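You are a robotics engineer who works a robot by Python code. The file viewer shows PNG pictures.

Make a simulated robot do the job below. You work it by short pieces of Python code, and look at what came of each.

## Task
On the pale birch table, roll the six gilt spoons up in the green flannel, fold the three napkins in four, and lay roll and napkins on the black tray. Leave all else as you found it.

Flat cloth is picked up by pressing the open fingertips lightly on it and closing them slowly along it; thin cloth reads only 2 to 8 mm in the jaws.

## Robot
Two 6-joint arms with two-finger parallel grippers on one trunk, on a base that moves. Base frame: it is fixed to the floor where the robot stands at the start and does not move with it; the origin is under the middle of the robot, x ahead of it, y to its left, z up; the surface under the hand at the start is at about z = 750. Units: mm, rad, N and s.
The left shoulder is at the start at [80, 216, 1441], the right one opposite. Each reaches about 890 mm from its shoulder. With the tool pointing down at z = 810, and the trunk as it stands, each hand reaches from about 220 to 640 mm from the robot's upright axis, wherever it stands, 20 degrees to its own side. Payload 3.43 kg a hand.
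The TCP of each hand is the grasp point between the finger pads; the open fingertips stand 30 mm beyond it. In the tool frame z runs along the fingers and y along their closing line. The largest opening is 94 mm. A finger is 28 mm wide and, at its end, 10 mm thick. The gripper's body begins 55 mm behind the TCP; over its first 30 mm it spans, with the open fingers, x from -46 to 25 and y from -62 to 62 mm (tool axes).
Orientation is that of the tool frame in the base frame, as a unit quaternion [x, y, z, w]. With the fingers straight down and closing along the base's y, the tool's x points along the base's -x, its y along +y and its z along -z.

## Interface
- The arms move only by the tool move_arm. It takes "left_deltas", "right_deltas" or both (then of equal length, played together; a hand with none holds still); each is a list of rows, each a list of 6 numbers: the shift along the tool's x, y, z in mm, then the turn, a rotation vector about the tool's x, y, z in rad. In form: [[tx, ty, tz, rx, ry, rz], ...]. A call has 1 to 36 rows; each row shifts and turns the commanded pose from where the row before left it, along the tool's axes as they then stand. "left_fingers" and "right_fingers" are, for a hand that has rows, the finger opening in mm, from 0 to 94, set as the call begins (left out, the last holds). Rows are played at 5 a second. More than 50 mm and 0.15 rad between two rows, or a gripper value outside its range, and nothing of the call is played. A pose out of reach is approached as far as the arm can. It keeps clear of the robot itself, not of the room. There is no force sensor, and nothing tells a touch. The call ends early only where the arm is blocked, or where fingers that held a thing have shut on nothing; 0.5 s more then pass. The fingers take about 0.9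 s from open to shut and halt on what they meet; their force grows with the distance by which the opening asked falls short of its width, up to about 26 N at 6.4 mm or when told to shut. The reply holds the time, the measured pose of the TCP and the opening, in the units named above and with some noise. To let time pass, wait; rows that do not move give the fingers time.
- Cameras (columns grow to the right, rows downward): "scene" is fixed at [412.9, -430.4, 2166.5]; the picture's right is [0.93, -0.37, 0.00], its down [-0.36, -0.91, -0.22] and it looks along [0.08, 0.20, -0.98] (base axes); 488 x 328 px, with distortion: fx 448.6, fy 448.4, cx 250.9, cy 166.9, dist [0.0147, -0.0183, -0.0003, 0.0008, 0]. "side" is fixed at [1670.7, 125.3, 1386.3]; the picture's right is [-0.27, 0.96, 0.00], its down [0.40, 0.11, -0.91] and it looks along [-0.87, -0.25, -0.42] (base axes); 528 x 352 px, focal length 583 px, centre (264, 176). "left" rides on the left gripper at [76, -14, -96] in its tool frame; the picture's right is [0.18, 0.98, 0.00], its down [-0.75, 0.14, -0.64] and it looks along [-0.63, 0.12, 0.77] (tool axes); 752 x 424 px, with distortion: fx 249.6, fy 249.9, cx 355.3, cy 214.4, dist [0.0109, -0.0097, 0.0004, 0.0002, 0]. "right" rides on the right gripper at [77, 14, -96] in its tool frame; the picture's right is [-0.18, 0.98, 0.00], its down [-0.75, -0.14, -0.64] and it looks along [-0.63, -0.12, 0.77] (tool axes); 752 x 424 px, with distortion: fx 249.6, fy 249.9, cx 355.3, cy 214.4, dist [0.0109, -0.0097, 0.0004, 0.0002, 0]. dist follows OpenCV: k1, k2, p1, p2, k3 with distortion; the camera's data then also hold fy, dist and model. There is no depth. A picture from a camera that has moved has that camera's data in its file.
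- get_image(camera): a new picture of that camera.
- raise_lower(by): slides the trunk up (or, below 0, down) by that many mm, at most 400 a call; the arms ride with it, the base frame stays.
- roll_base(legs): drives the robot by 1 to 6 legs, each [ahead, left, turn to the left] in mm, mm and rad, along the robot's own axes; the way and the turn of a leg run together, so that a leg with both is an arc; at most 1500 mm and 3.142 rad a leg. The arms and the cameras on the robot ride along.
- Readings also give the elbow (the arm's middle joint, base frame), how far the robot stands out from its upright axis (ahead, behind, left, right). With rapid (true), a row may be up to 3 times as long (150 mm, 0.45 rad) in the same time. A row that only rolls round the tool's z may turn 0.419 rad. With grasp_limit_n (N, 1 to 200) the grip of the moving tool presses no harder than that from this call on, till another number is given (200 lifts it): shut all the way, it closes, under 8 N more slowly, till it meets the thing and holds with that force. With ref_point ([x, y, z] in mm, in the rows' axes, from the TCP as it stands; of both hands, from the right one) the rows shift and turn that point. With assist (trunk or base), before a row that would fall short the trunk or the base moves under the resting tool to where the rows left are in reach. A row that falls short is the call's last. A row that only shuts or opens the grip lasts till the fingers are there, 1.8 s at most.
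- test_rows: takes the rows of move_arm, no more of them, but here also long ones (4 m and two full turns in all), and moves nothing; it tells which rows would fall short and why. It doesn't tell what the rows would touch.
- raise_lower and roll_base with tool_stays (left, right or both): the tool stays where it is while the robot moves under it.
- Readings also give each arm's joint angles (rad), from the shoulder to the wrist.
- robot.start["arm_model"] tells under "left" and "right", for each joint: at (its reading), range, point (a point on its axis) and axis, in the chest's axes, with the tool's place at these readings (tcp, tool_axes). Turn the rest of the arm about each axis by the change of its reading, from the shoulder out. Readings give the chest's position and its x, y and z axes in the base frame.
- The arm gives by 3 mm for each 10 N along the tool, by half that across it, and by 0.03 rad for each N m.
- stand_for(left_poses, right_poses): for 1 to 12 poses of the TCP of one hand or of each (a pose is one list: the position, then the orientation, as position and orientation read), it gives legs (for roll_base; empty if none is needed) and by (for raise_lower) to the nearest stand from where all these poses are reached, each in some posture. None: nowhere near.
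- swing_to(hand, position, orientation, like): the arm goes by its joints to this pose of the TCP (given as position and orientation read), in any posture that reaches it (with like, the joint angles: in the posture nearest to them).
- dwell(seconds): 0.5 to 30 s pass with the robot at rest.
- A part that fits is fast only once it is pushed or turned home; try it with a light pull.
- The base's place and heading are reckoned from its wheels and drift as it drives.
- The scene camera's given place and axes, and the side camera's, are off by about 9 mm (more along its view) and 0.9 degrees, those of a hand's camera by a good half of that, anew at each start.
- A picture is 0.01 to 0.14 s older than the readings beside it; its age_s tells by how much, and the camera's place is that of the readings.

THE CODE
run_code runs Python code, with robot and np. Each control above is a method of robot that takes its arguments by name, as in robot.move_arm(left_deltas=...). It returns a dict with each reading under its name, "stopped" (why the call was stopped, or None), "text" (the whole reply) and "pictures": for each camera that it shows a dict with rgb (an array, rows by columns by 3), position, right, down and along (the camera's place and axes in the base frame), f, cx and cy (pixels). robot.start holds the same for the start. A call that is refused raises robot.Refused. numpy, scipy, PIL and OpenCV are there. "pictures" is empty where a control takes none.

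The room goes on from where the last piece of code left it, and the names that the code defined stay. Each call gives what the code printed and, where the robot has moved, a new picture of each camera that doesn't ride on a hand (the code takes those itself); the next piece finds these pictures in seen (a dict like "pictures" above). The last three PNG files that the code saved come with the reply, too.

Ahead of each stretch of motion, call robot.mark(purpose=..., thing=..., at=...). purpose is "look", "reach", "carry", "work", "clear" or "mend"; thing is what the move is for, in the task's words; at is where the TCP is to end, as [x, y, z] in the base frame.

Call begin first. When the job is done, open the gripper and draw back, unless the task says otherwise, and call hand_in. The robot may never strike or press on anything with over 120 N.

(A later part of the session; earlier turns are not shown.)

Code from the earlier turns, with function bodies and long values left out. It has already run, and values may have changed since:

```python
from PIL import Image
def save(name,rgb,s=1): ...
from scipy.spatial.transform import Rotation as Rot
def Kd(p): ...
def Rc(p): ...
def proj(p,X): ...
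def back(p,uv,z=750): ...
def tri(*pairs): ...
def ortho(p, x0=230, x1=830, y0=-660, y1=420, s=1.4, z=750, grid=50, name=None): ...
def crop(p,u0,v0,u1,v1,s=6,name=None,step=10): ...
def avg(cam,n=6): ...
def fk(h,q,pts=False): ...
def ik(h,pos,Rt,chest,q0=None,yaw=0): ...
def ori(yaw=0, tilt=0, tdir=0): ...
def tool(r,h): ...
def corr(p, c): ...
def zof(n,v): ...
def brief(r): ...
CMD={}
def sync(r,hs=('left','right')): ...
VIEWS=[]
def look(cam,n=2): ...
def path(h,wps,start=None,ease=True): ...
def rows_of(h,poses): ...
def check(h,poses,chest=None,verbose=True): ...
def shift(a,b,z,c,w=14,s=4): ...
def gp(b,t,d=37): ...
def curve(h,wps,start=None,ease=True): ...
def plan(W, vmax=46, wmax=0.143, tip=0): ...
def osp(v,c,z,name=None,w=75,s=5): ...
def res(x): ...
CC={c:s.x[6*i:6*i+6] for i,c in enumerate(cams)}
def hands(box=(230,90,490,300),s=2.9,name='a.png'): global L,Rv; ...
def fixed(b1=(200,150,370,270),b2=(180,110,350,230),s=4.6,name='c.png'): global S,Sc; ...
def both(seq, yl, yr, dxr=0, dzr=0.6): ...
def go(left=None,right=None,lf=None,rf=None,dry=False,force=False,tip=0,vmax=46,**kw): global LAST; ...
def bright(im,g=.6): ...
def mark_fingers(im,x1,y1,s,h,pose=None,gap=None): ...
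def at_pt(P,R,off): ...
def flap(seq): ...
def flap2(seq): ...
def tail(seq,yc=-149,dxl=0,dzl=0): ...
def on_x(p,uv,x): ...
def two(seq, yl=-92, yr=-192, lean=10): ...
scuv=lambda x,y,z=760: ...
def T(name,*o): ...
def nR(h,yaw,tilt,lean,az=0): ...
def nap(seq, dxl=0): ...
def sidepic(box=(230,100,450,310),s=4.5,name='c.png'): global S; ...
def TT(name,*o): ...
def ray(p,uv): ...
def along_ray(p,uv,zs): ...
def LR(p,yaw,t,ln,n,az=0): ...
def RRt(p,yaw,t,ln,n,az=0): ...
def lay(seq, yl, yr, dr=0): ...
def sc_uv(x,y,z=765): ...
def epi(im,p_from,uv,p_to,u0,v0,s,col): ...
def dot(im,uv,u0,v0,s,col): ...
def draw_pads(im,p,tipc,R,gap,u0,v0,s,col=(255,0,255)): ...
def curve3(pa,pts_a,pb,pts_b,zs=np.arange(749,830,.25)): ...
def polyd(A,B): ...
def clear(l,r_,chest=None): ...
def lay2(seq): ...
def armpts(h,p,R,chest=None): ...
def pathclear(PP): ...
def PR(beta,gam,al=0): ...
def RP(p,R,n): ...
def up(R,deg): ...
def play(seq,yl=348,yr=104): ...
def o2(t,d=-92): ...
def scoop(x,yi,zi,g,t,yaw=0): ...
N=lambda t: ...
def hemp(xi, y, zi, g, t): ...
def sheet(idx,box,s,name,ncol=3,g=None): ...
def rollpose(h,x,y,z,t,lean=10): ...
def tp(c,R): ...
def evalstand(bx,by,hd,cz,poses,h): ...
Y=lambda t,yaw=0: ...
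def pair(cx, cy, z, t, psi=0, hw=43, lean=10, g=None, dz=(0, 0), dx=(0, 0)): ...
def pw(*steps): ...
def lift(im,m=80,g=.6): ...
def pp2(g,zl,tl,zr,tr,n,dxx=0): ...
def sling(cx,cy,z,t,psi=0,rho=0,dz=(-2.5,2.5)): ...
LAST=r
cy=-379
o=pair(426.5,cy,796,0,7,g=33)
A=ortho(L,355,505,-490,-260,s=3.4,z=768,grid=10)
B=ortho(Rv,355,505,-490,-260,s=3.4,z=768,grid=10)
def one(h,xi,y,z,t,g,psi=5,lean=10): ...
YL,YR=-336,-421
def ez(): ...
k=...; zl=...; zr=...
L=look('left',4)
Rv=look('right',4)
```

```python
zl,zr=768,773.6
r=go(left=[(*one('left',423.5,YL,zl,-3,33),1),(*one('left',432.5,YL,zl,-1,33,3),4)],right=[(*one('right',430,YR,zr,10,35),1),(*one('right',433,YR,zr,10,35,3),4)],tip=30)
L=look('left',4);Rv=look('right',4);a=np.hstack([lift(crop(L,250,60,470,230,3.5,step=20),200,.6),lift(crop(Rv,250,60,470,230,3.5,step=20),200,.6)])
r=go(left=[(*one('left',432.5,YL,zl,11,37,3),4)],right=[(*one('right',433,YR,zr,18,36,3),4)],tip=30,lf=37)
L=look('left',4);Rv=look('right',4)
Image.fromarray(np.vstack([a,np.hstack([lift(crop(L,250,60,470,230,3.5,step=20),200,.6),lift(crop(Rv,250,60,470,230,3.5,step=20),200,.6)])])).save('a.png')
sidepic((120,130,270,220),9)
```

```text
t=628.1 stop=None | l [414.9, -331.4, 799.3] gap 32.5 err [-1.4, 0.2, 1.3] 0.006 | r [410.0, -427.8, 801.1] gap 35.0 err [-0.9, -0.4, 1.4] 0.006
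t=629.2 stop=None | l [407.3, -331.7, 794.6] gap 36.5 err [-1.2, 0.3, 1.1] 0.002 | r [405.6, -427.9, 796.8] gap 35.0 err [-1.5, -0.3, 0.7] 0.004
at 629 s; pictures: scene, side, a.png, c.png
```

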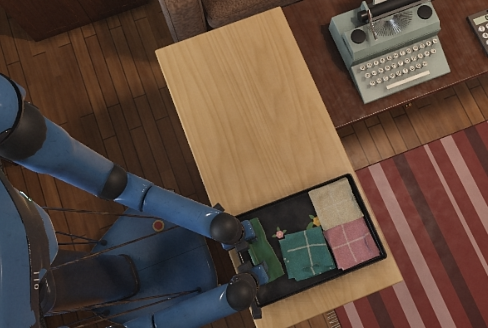

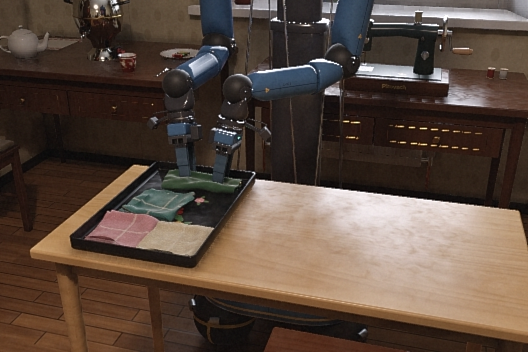

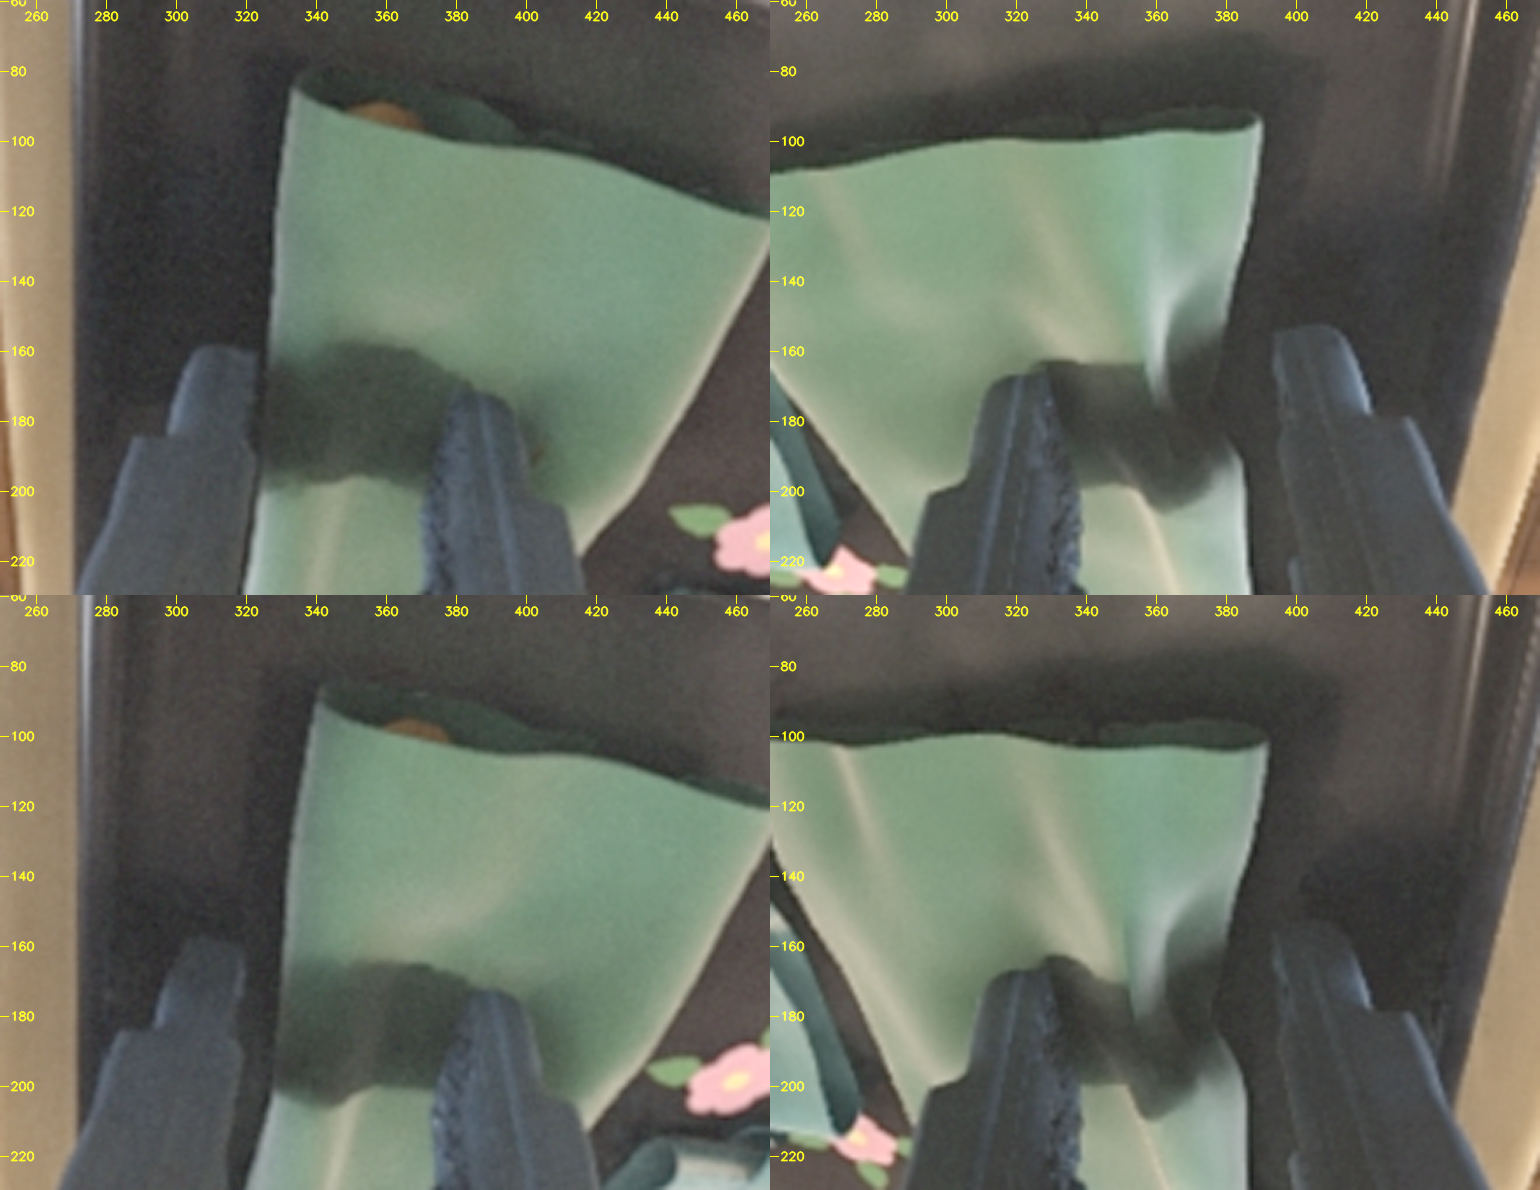

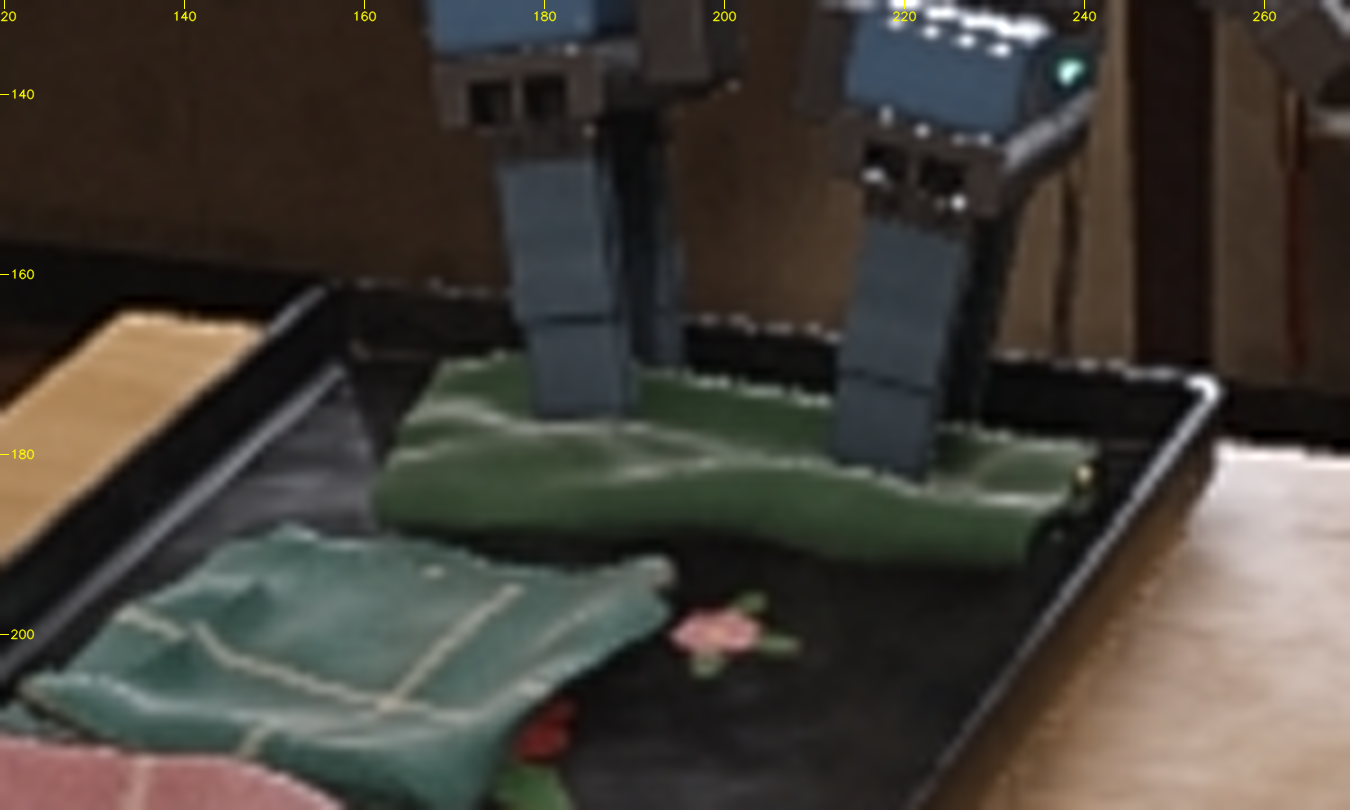

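```python
def both2(g,tl,tr,n,dz=0): return dict(left=[(*one('left',432.5,YL,zl+dz,tl,g,3),n)],right=[(*one('right',433,YR,zr+dz,tr,g,3),n)],tip=30)
def pic(): 
    global L,Rv
    L=look('left',4);Rv=look('right',4)
    return np.hstack([lift(crop(L,260,60,470,210,3.6,step=20),170,.6),lift(crop(Rv,240,60,450,210,3.6,step=20),170,.6)])
r=go(**both2(24,16,22,4),lf=25,rf=24,grasp_limit_n=7.5);a=pic()
r=go(**both2(15,0,4,5),lf=16,rf=16);b=pic()
Image.fromarray(np.vstack([a,b])).save('a.png')
sidepic((120,130,270,220),9)
```

```text
t=630.4 stop=None | l [411.2, -331.3, 793.6] gap 24.8 err [-1.4, 0.5, 0.5] 0.005 | r [410.1, -427.2, 796.8] gap 23.5 err [-1.0, 0.2, 0.3] 0.006
t=632.0 stop=None | l [423.9, -330.9, 798.0] gap 15.8 err [-0.8, 0.3, 0.5] 0.004 | r [423.2, -427.0, 803.7] gap 14.5 err [-0.5, -0.3, 1.2] 0.006
at 632 s; pictures: scene, side, a.png, c.png
```

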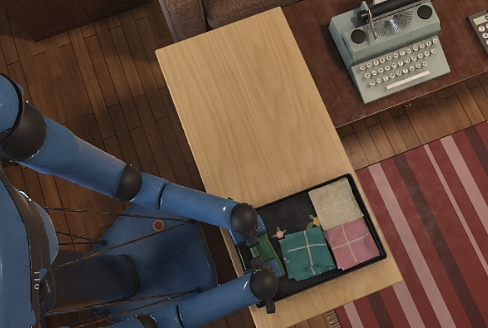

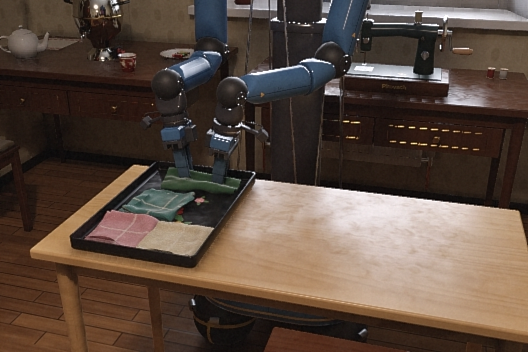

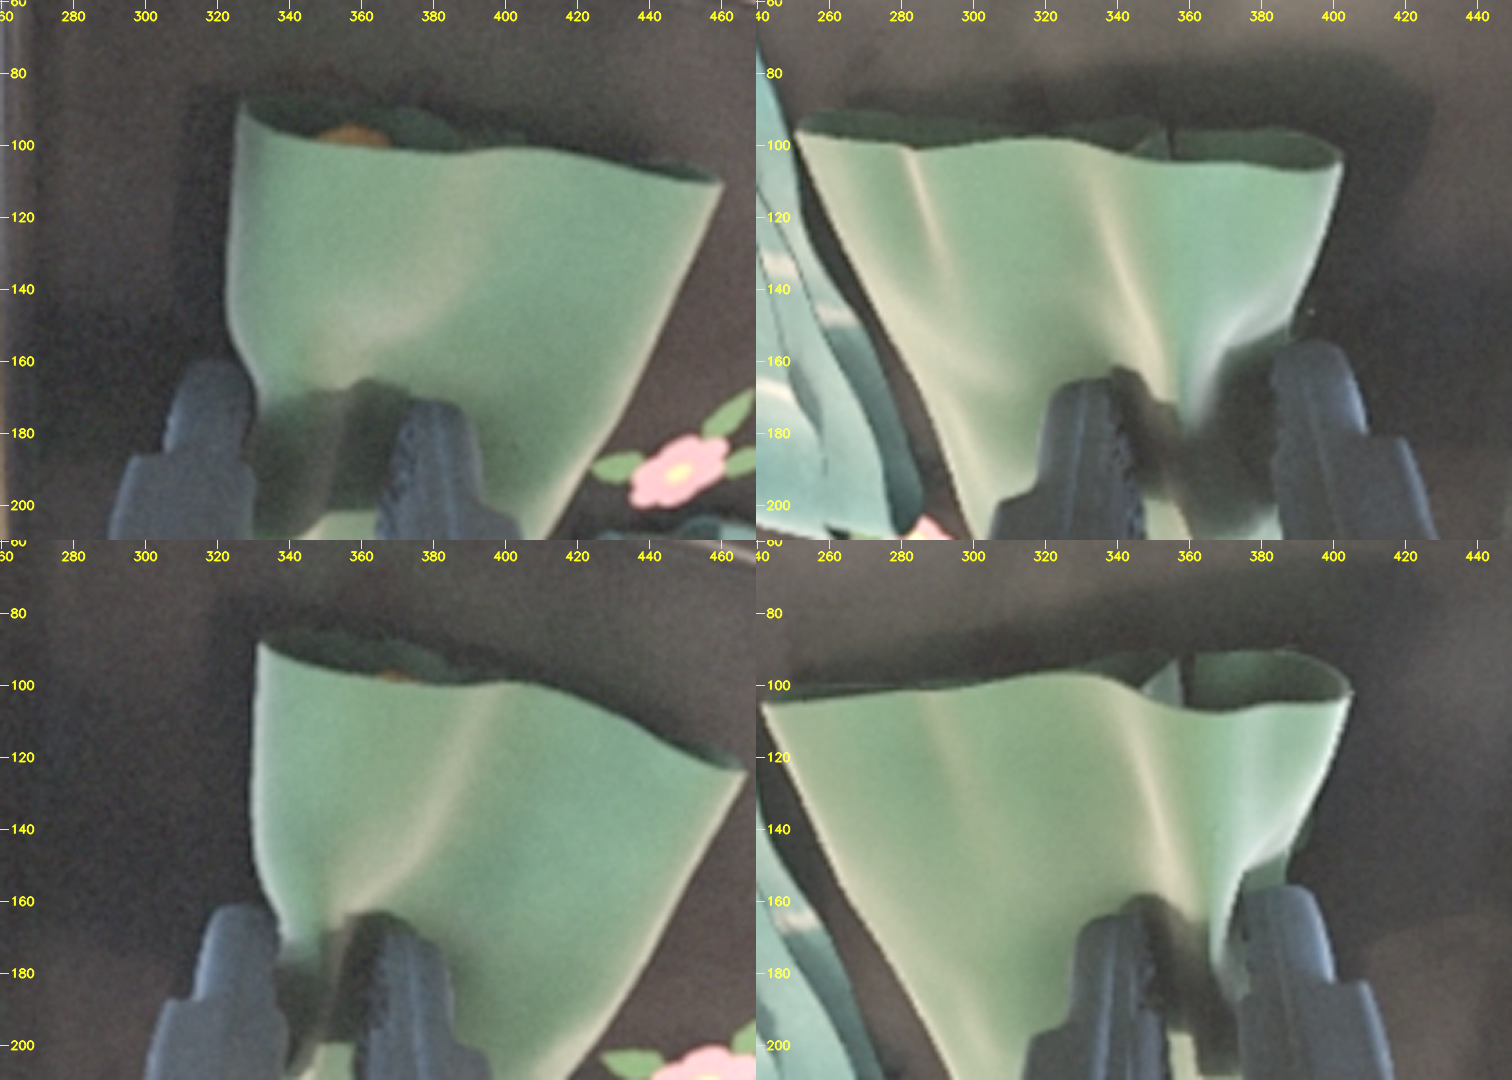

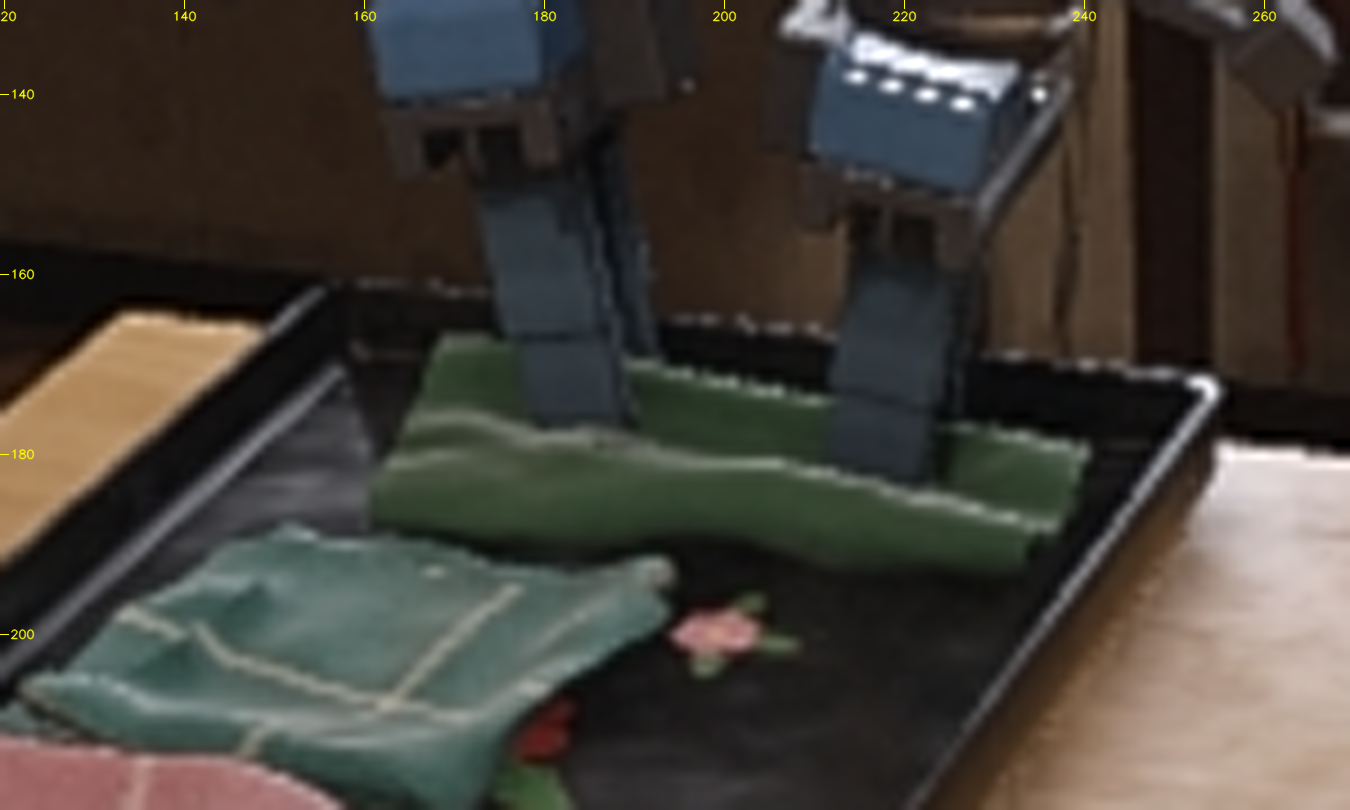

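```python
import inspect
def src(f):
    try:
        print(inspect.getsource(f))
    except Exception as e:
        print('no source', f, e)
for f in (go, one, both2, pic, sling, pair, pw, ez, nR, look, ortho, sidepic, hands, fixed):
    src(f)
```

```text
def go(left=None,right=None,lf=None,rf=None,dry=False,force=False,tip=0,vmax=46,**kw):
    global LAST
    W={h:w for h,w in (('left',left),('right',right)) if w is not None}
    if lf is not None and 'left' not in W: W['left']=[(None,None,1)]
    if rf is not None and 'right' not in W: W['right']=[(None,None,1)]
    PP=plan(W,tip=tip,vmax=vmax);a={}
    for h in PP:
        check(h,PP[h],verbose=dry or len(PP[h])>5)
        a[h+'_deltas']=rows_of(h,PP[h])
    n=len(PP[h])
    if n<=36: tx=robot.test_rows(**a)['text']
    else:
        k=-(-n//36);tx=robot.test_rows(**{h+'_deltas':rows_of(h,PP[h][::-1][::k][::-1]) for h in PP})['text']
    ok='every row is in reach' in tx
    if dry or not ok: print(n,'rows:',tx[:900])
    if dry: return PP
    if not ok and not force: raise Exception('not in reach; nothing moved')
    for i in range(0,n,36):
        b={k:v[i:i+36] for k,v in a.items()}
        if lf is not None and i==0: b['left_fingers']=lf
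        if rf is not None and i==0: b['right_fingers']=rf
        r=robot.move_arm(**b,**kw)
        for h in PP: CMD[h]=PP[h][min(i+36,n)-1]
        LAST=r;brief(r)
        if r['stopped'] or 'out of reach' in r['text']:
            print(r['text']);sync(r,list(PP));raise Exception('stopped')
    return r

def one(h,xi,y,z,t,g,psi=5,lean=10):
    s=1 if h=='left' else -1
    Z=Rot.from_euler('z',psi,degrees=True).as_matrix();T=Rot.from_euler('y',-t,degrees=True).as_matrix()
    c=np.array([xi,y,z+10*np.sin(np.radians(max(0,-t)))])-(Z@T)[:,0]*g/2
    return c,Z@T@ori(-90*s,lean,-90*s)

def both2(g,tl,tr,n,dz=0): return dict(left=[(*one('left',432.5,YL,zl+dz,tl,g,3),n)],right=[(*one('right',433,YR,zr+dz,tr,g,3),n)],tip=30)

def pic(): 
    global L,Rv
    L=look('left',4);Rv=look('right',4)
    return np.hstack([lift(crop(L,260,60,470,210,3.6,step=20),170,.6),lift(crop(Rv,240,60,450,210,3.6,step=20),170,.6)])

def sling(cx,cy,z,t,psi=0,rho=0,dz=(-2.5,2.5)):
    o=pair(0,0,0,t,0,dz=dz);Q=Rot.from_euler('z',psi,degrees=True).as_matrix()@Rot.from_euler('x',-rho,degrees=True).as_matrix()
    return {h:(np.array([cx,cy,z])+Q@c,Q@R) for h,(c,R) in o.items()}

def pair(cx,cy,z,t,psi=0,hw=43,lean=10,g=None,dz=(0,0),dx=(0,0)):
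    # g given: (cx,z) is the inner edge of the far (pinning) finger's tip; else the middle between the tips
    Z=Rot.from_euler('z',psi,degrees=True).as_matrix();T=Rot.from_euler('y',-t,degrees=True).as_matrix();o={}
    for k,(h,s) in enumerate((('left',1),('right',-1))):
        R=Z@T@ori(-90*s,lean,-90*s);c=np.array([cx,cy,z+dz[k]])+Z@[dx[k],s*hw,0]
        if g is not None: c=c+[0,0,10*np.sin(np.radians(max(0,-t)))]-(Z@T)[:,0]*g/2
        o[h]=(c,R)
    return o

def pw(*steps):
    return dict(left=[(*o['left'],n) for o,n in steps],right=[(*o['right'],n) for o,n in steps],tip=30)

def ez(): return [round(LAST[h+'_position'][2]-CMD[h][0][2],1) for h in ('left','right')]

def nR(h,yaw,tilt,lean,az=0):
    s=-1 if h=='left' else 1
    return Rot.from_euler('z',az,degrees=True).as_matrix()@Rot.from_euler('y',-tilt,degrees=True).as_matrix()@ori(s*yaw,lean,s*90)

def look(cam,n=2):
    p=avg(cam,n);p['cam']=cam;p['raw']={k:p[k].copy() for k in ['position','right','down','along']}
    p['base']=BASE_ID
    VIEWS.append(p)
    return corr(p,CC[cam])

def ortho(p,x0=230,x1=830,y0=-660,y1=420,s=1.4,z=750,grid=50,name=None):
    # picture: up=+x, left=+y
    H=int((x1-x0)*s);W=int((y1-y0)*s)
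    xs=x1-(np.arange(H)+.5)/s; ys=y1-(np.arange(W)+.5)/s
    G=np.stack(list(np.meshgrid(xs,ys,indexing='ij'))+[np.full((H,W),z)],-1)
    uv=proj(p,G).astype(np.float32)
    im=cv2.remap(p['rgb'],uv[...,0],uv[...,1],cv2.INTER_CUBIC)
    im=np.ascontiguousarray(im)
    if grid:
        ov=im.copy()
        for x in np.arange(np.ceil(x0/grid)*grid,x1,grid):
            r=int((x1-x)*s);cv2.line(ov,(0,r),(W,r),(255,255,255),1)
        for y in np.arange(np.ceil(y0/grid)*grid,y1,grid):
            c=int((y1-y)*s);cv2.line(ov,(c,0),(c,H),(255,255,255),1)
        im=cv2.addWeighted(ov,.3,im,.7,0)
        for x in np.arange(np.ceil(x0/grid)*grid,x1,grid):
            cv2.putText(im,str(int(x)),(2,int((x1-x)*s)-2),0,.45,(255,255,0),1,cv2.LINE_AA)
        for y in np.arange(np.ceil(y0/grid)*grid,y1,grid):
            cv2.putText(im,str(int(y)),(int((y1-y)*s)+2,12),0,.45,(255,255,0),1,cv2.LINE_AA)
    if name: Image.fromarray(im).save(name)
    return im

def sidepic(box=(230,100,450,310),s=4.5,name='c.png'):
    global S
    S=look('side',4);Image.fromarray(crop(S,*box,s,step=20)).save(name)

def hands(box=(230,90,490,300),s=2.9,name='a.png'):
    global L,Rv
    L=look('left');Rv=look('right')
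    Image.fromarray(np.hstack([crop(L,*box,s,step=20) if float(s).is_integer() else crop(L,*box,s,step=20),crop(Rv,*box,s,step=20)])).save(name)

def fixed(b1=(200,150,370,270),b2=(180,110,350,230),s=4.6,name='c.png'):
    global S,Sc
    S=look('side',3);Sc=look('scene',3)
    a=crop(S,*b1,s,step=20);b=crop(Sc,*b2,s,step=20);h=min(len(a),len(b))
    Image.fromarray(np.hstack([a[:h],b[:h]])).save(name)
at 632 s; pictures: none, as the robot has not moved
```

```python
Image.fromarray(pic()).save('a.png')
Image.fromarray(np.hstack([lift(L['rgb'],170,.6),lift(Rv['rgb'],170,.6)])).save('b.png')
sidepic((120,110,290,230),8,'c.png')
print(LAST['left_position'],LAST['right_position'],LAST['left_opening'] if 'left_opening' in LAST else [k for k in LAST.keys()], ez())
```

```text
[423.9, -330.9, 798.0] [423.2, -427.0, 803.7] ['stopped', 'text', 'time_s', 'left_position', 'left_orientation', 'left_finger_gap', 'left_joint angles', 'left_elbow', 'right_position', 'right_orientation', 'right_finger_gap', 'right_joint angles', 'right_elbow', "left joints allow a turn about the tool's z of", "right joints allow a turn about the tool's z of", 'trunk travel left (down, up)', 'robot x, y, heading', 'stands out', 'chest position', 'chest axes', 'pictures'] [np.float64(0.5), np.float64(1.2)]
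at 632 s; pictures: a.png, b.png, c.png
```

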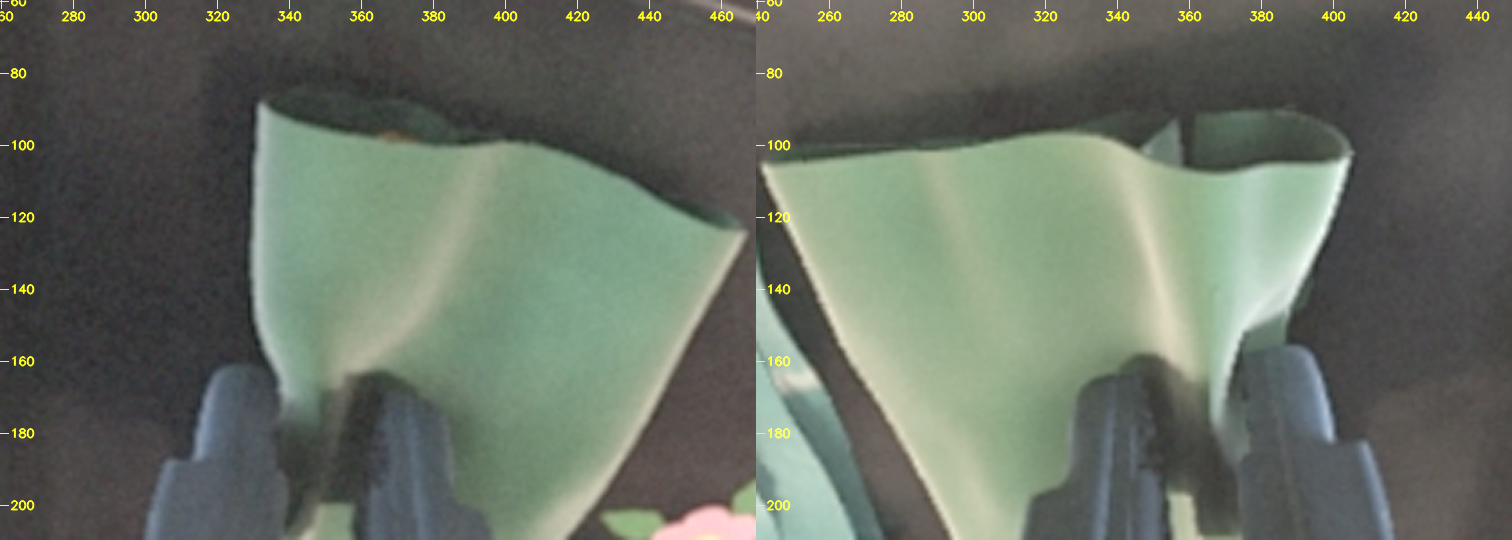

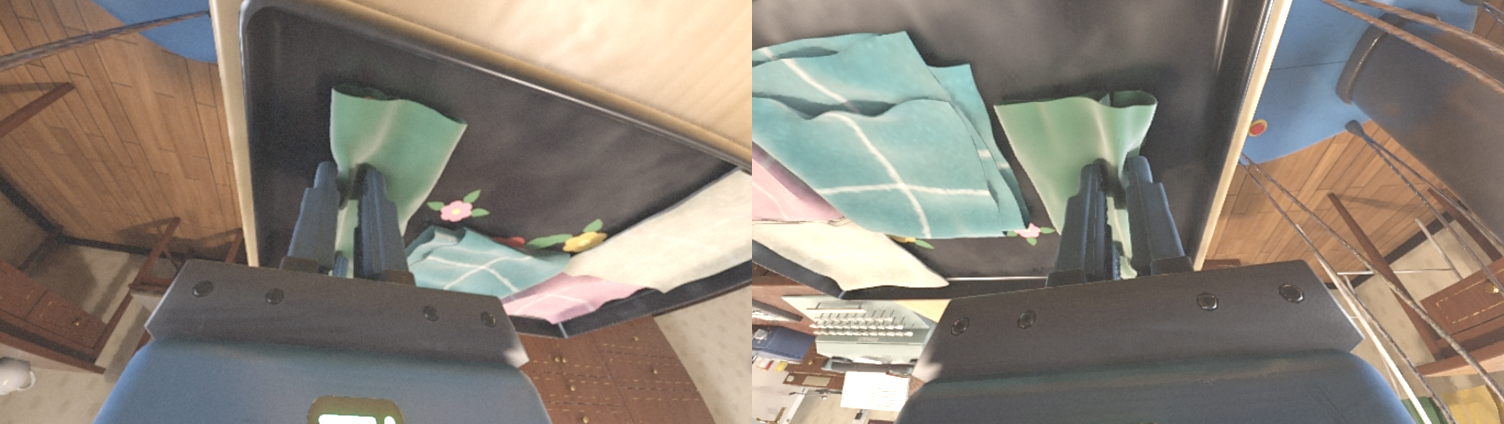

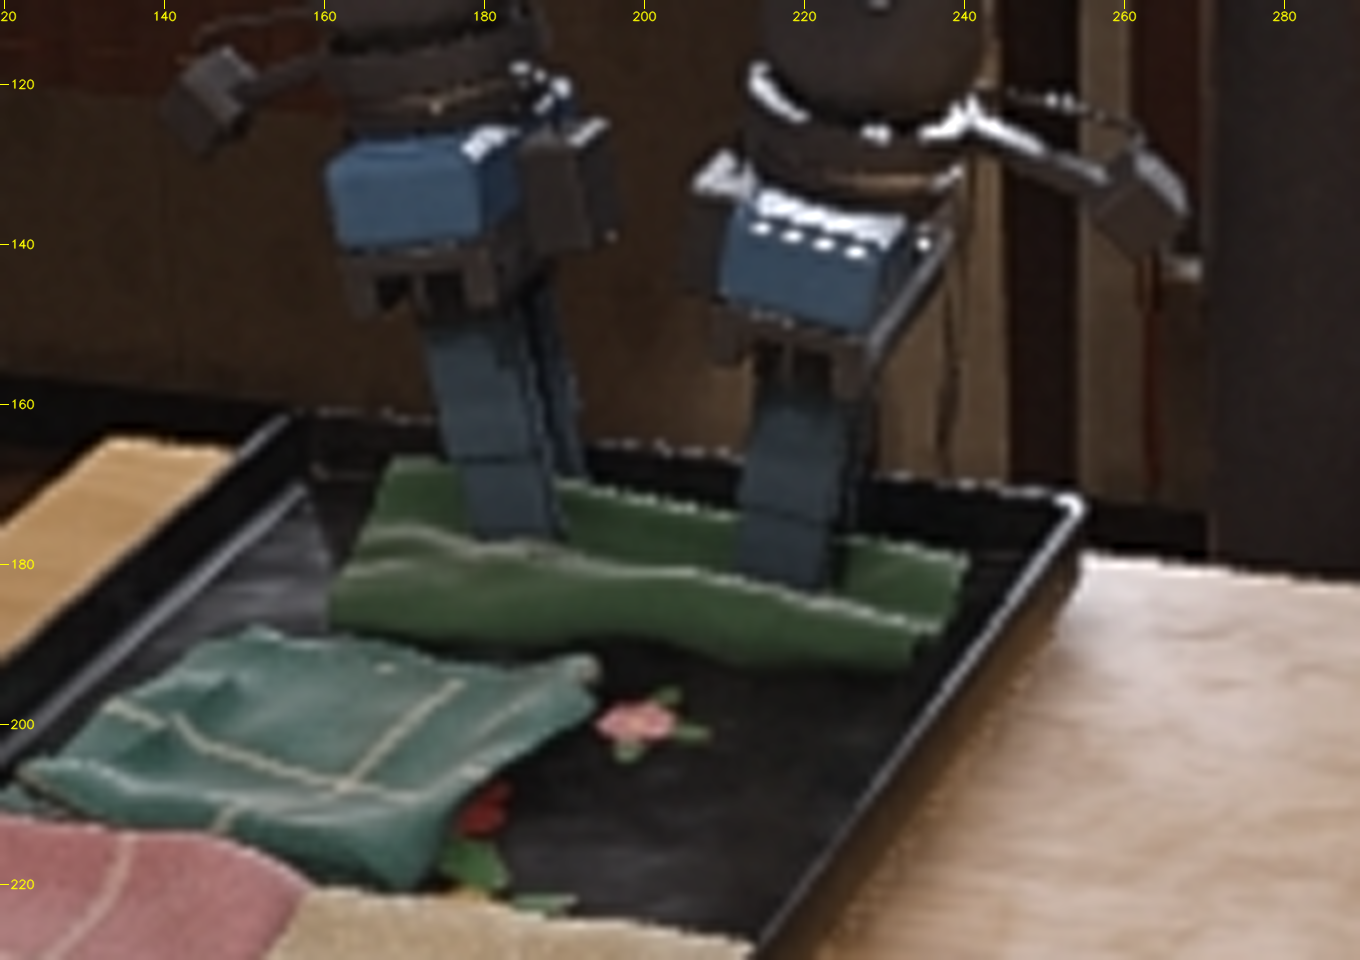

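```python
robot.mark(purpose="mend",thing="flannel roll (wind it tighter)",at=[432,-336,798])
r=go(**both2(4,0,2,5),lf=0,rf=0,grasp_limit_n=7.9)
print(ez())
Image.fromarray(pic()).save('a.png')
sidepic((130,130,270,215),9,'c.png')
```

```text
t=633.2 stop=None | l [429.7, -330.6, 797.9] gap 2.5 err [-0.5, 0.3, 0.4] 0.005 | r [428.8, -426.7, 803.5] gap 2.8 err [-1.4, -0.3, 0.4] 0.008
[np.float64(0.4), np.float64(0.4)]
at 633 s; pictures: scene, side, a.png, c.png
```

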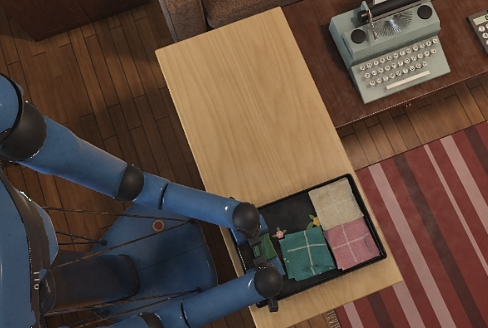

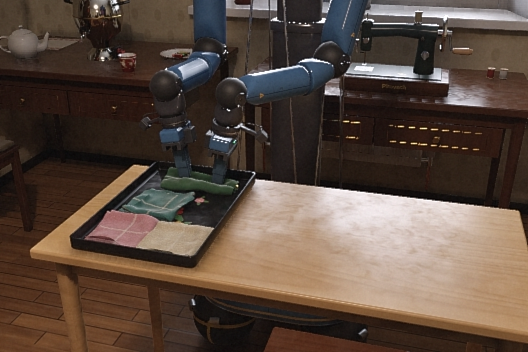

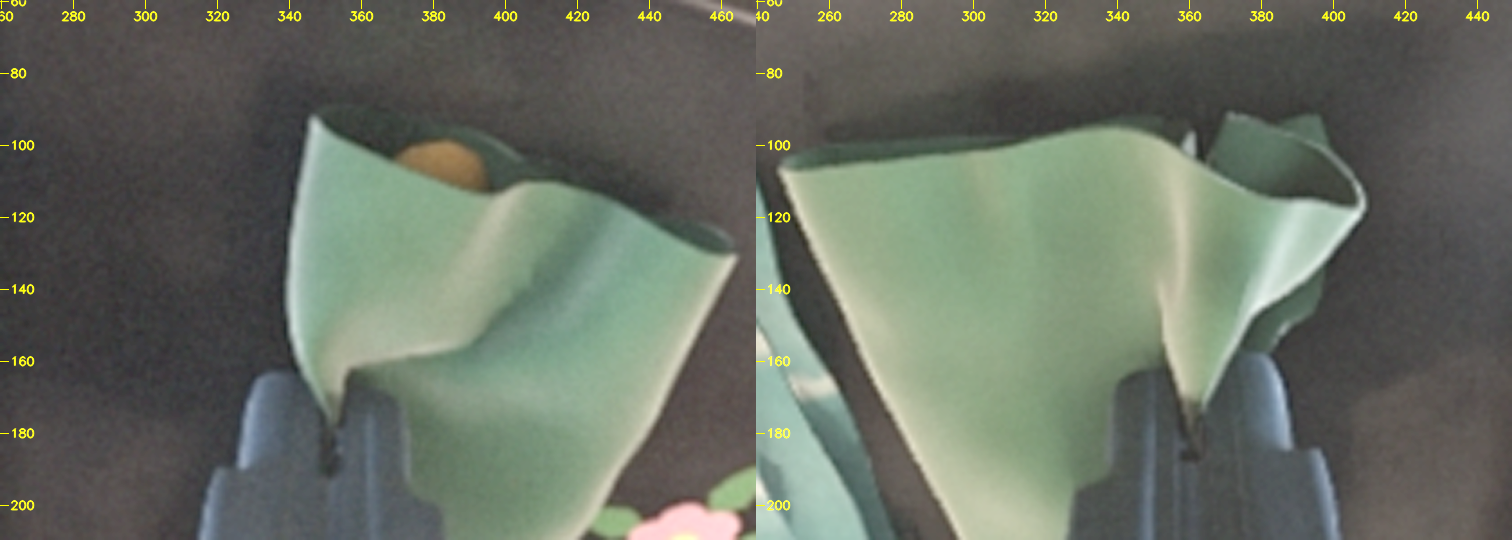

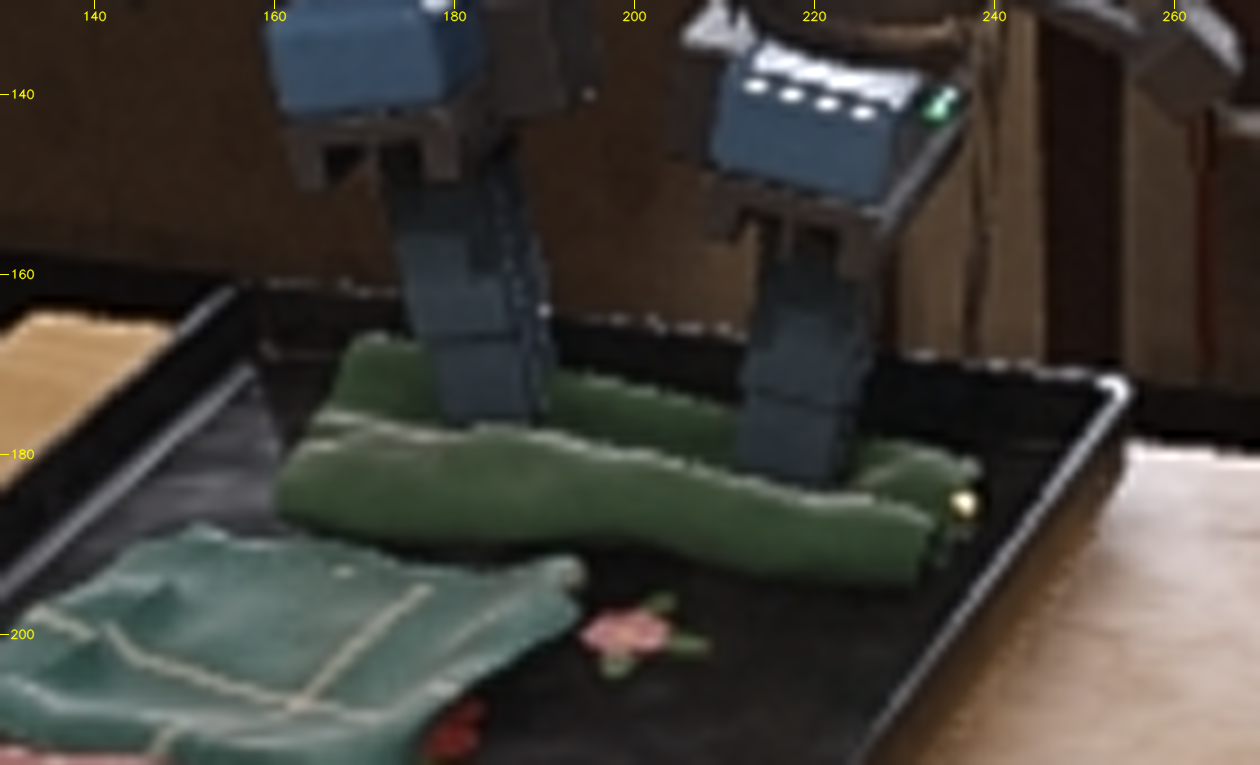

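```python
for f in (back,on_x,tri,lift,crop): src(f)
L=look('left',6);Rv=look('right',6)
a=lift(crop(L,325,70,475,180,5,step=10),140,.5);b=lift(crop(Rv,235,70,425,180,5,step=10),140,.5)
Image.fromarray(a).save('a.png');Image.fromarray(b).save('b.png')
for nm,p,pts in (('R',Rv,[(247,106,760),(340,95,775),(360,100,765),(372,92,757),(396,92,757),(408,118,785),(395,145,757),(380,155,757),(300,98,757)]),('L',L,[(347,93,765),(382,103,765),(464,131,762),(405,110,772),(385,96,757)])):
    for u,v,z in pts: print(nm,(u,v,z),np.round(back(p,(u,v),z),1))
print(L['position'],Rv['position'])
```

```text
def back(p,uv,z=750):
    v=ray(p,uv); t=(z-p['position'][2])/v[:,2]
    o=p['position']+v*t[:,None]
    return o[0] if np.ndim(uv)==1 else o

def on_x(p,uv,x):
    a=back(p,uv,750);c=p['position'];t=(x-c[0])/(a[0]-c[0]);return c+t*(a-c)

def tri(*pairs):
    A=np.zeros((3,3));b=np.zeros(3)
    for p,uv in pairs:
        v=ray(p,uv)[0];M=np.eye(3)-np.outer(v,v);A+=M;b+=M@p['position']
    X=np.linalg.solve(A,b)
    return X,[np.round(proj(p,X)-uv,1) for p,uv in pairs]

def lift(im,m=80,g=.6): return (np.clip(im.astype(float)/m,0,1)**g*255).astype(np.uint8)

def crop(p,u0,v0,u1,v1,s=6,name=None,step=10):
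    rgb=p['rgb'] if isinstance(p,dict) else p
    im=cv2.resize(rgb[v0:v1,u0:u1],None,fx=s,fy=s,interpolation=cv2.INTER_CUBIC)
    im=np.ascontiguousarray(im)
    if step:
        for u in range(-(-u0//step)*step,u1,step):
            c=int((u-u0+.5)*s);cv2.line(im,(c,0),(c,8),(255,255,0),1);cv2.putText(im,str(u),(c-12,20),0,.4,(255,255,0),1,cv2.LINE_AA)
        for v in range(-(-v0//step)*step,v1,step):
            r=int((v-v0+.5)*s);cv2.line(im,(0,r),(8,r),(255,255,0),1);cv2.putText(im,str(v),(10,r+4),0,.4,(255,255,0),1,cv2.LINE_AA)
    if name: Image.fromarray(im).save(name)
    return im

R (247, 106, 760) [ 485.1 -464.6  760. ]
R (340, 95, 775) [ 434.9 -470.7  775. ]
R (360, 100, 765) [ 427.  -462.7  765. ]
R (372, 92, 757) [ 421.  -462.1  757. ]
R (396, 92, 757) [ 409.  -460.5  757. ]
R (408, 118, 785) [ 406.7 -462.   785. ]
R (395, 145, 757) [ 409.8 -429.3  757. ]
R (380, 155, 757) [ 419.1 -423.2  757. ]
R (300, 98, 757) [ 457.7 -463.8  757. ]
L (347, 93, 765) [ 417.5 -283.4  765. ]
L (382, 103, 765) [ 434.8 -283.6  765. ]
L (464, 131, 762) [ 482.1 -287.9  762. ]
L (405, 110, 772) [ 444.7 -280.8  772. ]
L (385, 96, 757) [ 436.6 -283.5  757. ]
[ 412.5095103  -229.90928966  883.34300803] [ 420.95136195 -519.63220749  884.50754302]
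at 633 s; pictures: a.png, b.png
```

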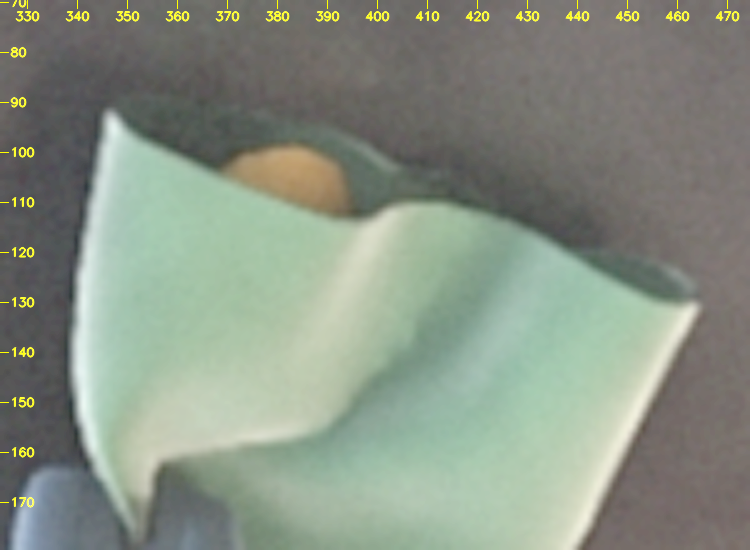

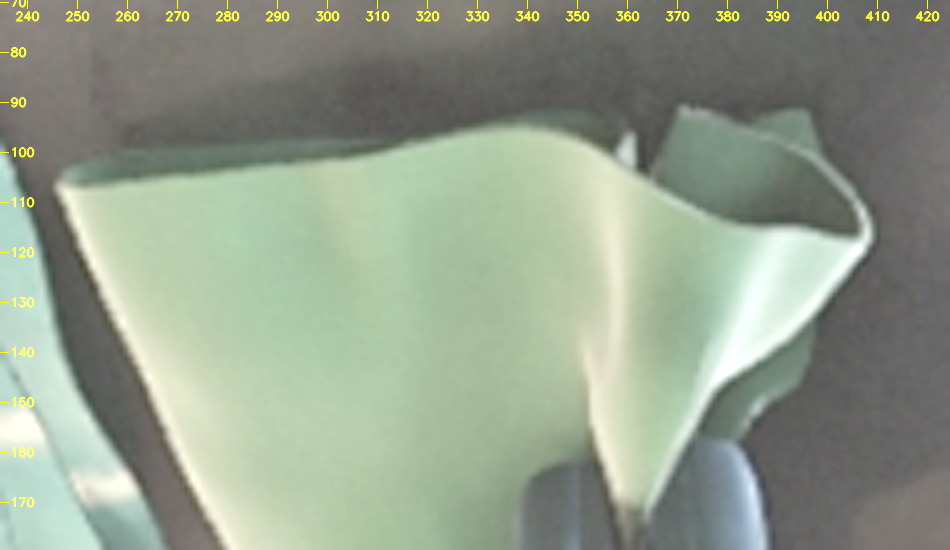

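```python
L0,R0=L,Rv
robot.mark(purpose="mend",thing="flannel roll (wind it tighter)",at=[431,-331,822])
def both3(xl,zl_,tl,xr,zr_,tr,n,yl=YL,yr=YR,g=3,psi=3,lean=10):
    return dict(left=[(*one('left',xl,yl,zl_,tl,g,psi,lean),n)],right=[(*one('right',xr,yr,zr_,tr,g,psi,lean),n)],tip=30)
r=go(**both3(433,792,0,434,795,0,5),lf=0,rf=0,grasp_limit_n=12)
L=look('left',6);Rv=look('right',6)
a=lift(crop(L,300,70,475,210,4.3,step=10),150,.5);b=lift(crop(Rv,240,70,415,210,4.3,step=10),150,.5)
Image.fromarray(np.hstack([a,b])).save('a.png')
sidepic((130,130,270,215),9,'c.png')
```

```text
Traceback (most recent call last):
  File "code305", line 5, in <module>
    r=go(**both3(433,792,0,434,795,0,5),lf=0,rf=0,grasp_limit_n=12)
           ~~~~~^^^^^^^^^^^^^^^^^^^^^^^
  File "code305", line 4, in both3
    return dict(left=[(*one('left',xl,yl,zl_,tl,g,psi,lean),n)],right=[(*one('right',xr,yr,zr_,tr,g,psi,lean),n)],tip=30)
                        ~~~^^^^^^^^^^^^^^^^^^^^^^^^^^^^^^^^
  File "code298", line 5, in one
    return c,Z@T@ori(-90*s,lean,-90*s)
                 ~~~^^^^^^^^^^^^^^^^^^
  File "code3", line 54, in ori
    return Rot.from_rotvec(ax*np.radians(tilt)).as_matrix()@Ry@R0
           ~~~~~~~~~~~~~~~~~~~~~~~~~~~~~~~~~~~~~~~~~~~~~~~~~~~^~~
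ValueError: matmul: Input operand 1 does not have enough dimensions (has 0, gufunc core with signature (n?,k),(k,m?)->(n?,m?) requires 1)
at 633 s; pictures: none, as the robot has not moved
```

```python
Rprev=R0;Lprev=L0
R0=np.diag([-1.,1,-1])
print(np.round(one('left',432.5,YL,zl,0,4,3)[1]-CMD['left'][1],4))
robot.mark(purpose="mend",thing="flannel roll (wind it tighter)",at=[431,-331,822])
r=go(**both3(433,792,0,434,795,0,5),lf=0,rf=0,grasp_limit_n=12)
def ends(n=6,name='a.png',v0=60,v1=210,s=4.3):
    global L,Rv
    L=look('left',n);Rv=look('right',n)
    a=lift(crop(L,300,v0,475,v1,s,step=10),150,.5);b=lift(crop(Rv,240,v0,415,v1,s,step=10),150,.5)
    Image.fromarray(np.hstack([a,b])).save(name)
ends()
sidepic((130,130,270,215),9,'c.png')
```

```text
[[ 0. -0. -0.]
 [-0. -0.  0.]
 [ 0. -0.  0.]]
t=634.8 stop=None | l [430.3, -330.4, 822.0] gap 2.5 err [-0.9, 0.5, 0.5] 0.003 | r [431.8, -426.5, 824.6] gap 2.8 err [-1.0, -0.2, 0.1] 0.009
at 635 s; pictures: scene, side, a.png, c.png
```

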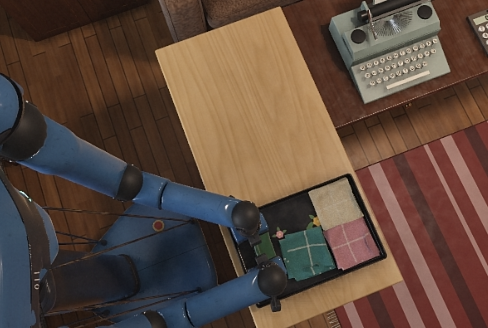

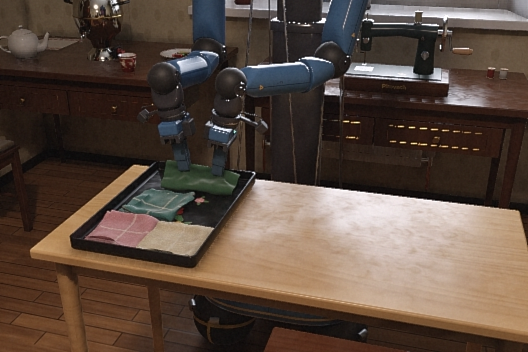

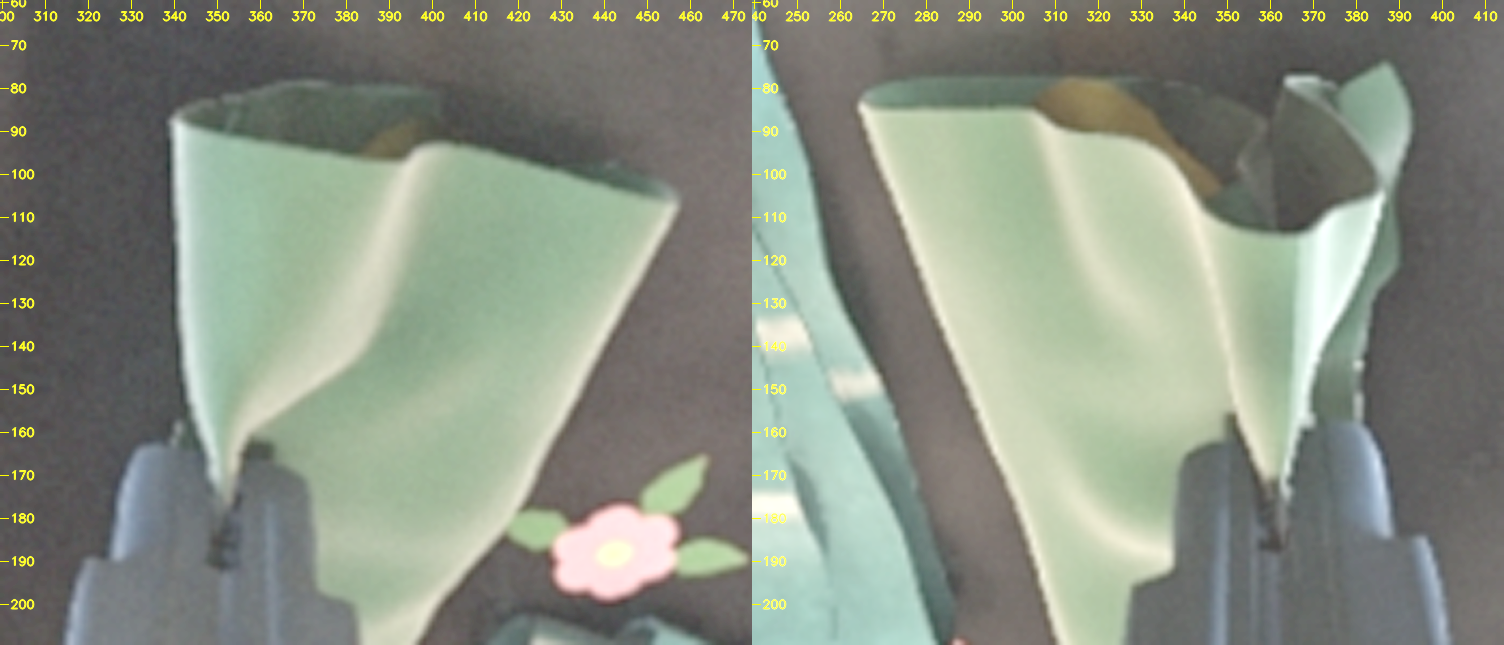

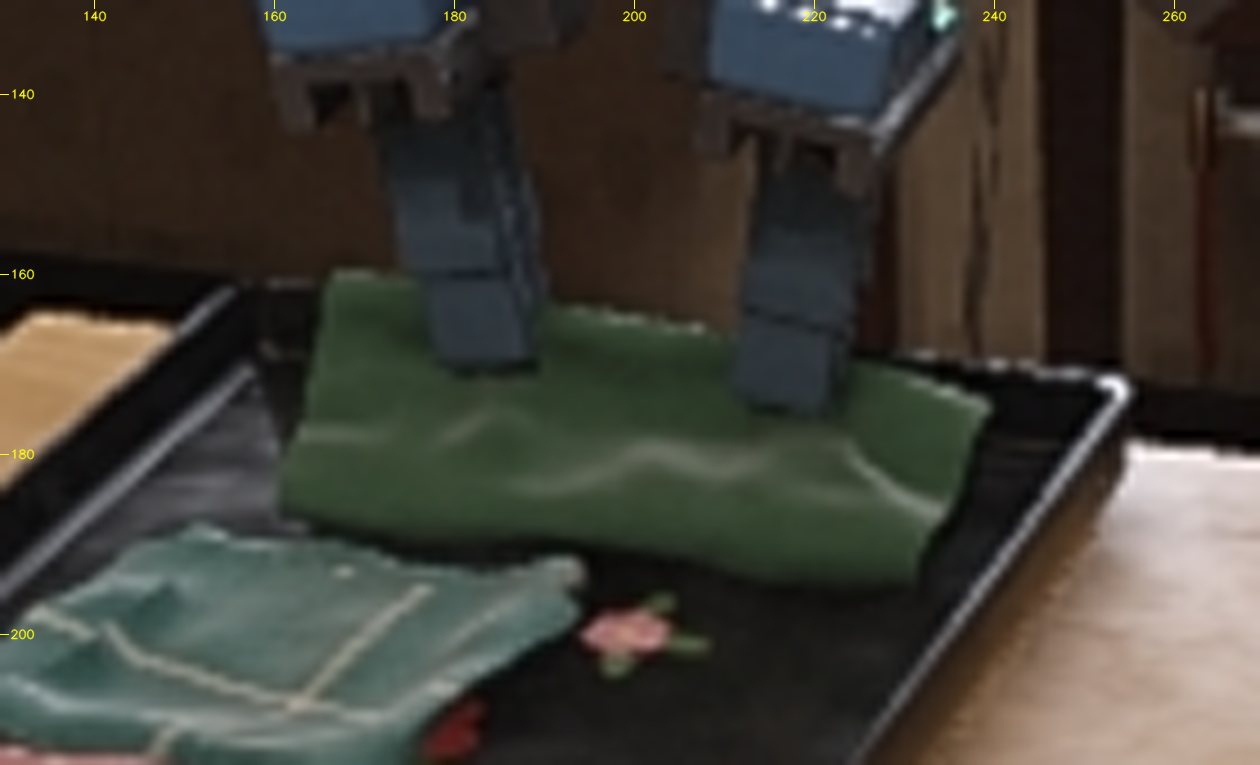

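```python
L=look('left',16);Rv=look('right',16)
def enh(p,box,s,lo,hi,g=.8,step=10):
    im=p['rgb'].astype(float)
    im=(np.clip((im-lo)/(hi-lo),0,1)**g*255).astype(np.uint8)
    return crop(im,*box,s,step=step)
print(L['rgb'][85,375],Rv['rgb'][90,348],Rv['rgb'][95,370],L['rgb'][70,375])
Image.fromarray(enh(L,(330,65,465,125),11,15,110)).save('a.png')
Image.fromarray(enh(Rv,(255,62,400,132),10,15,110)).save('b.png')
```

```text
[18 22 17] [21 21 17] [20 22 18] [21 20 19]
at 635 s; pictures: a.png, b.png
```

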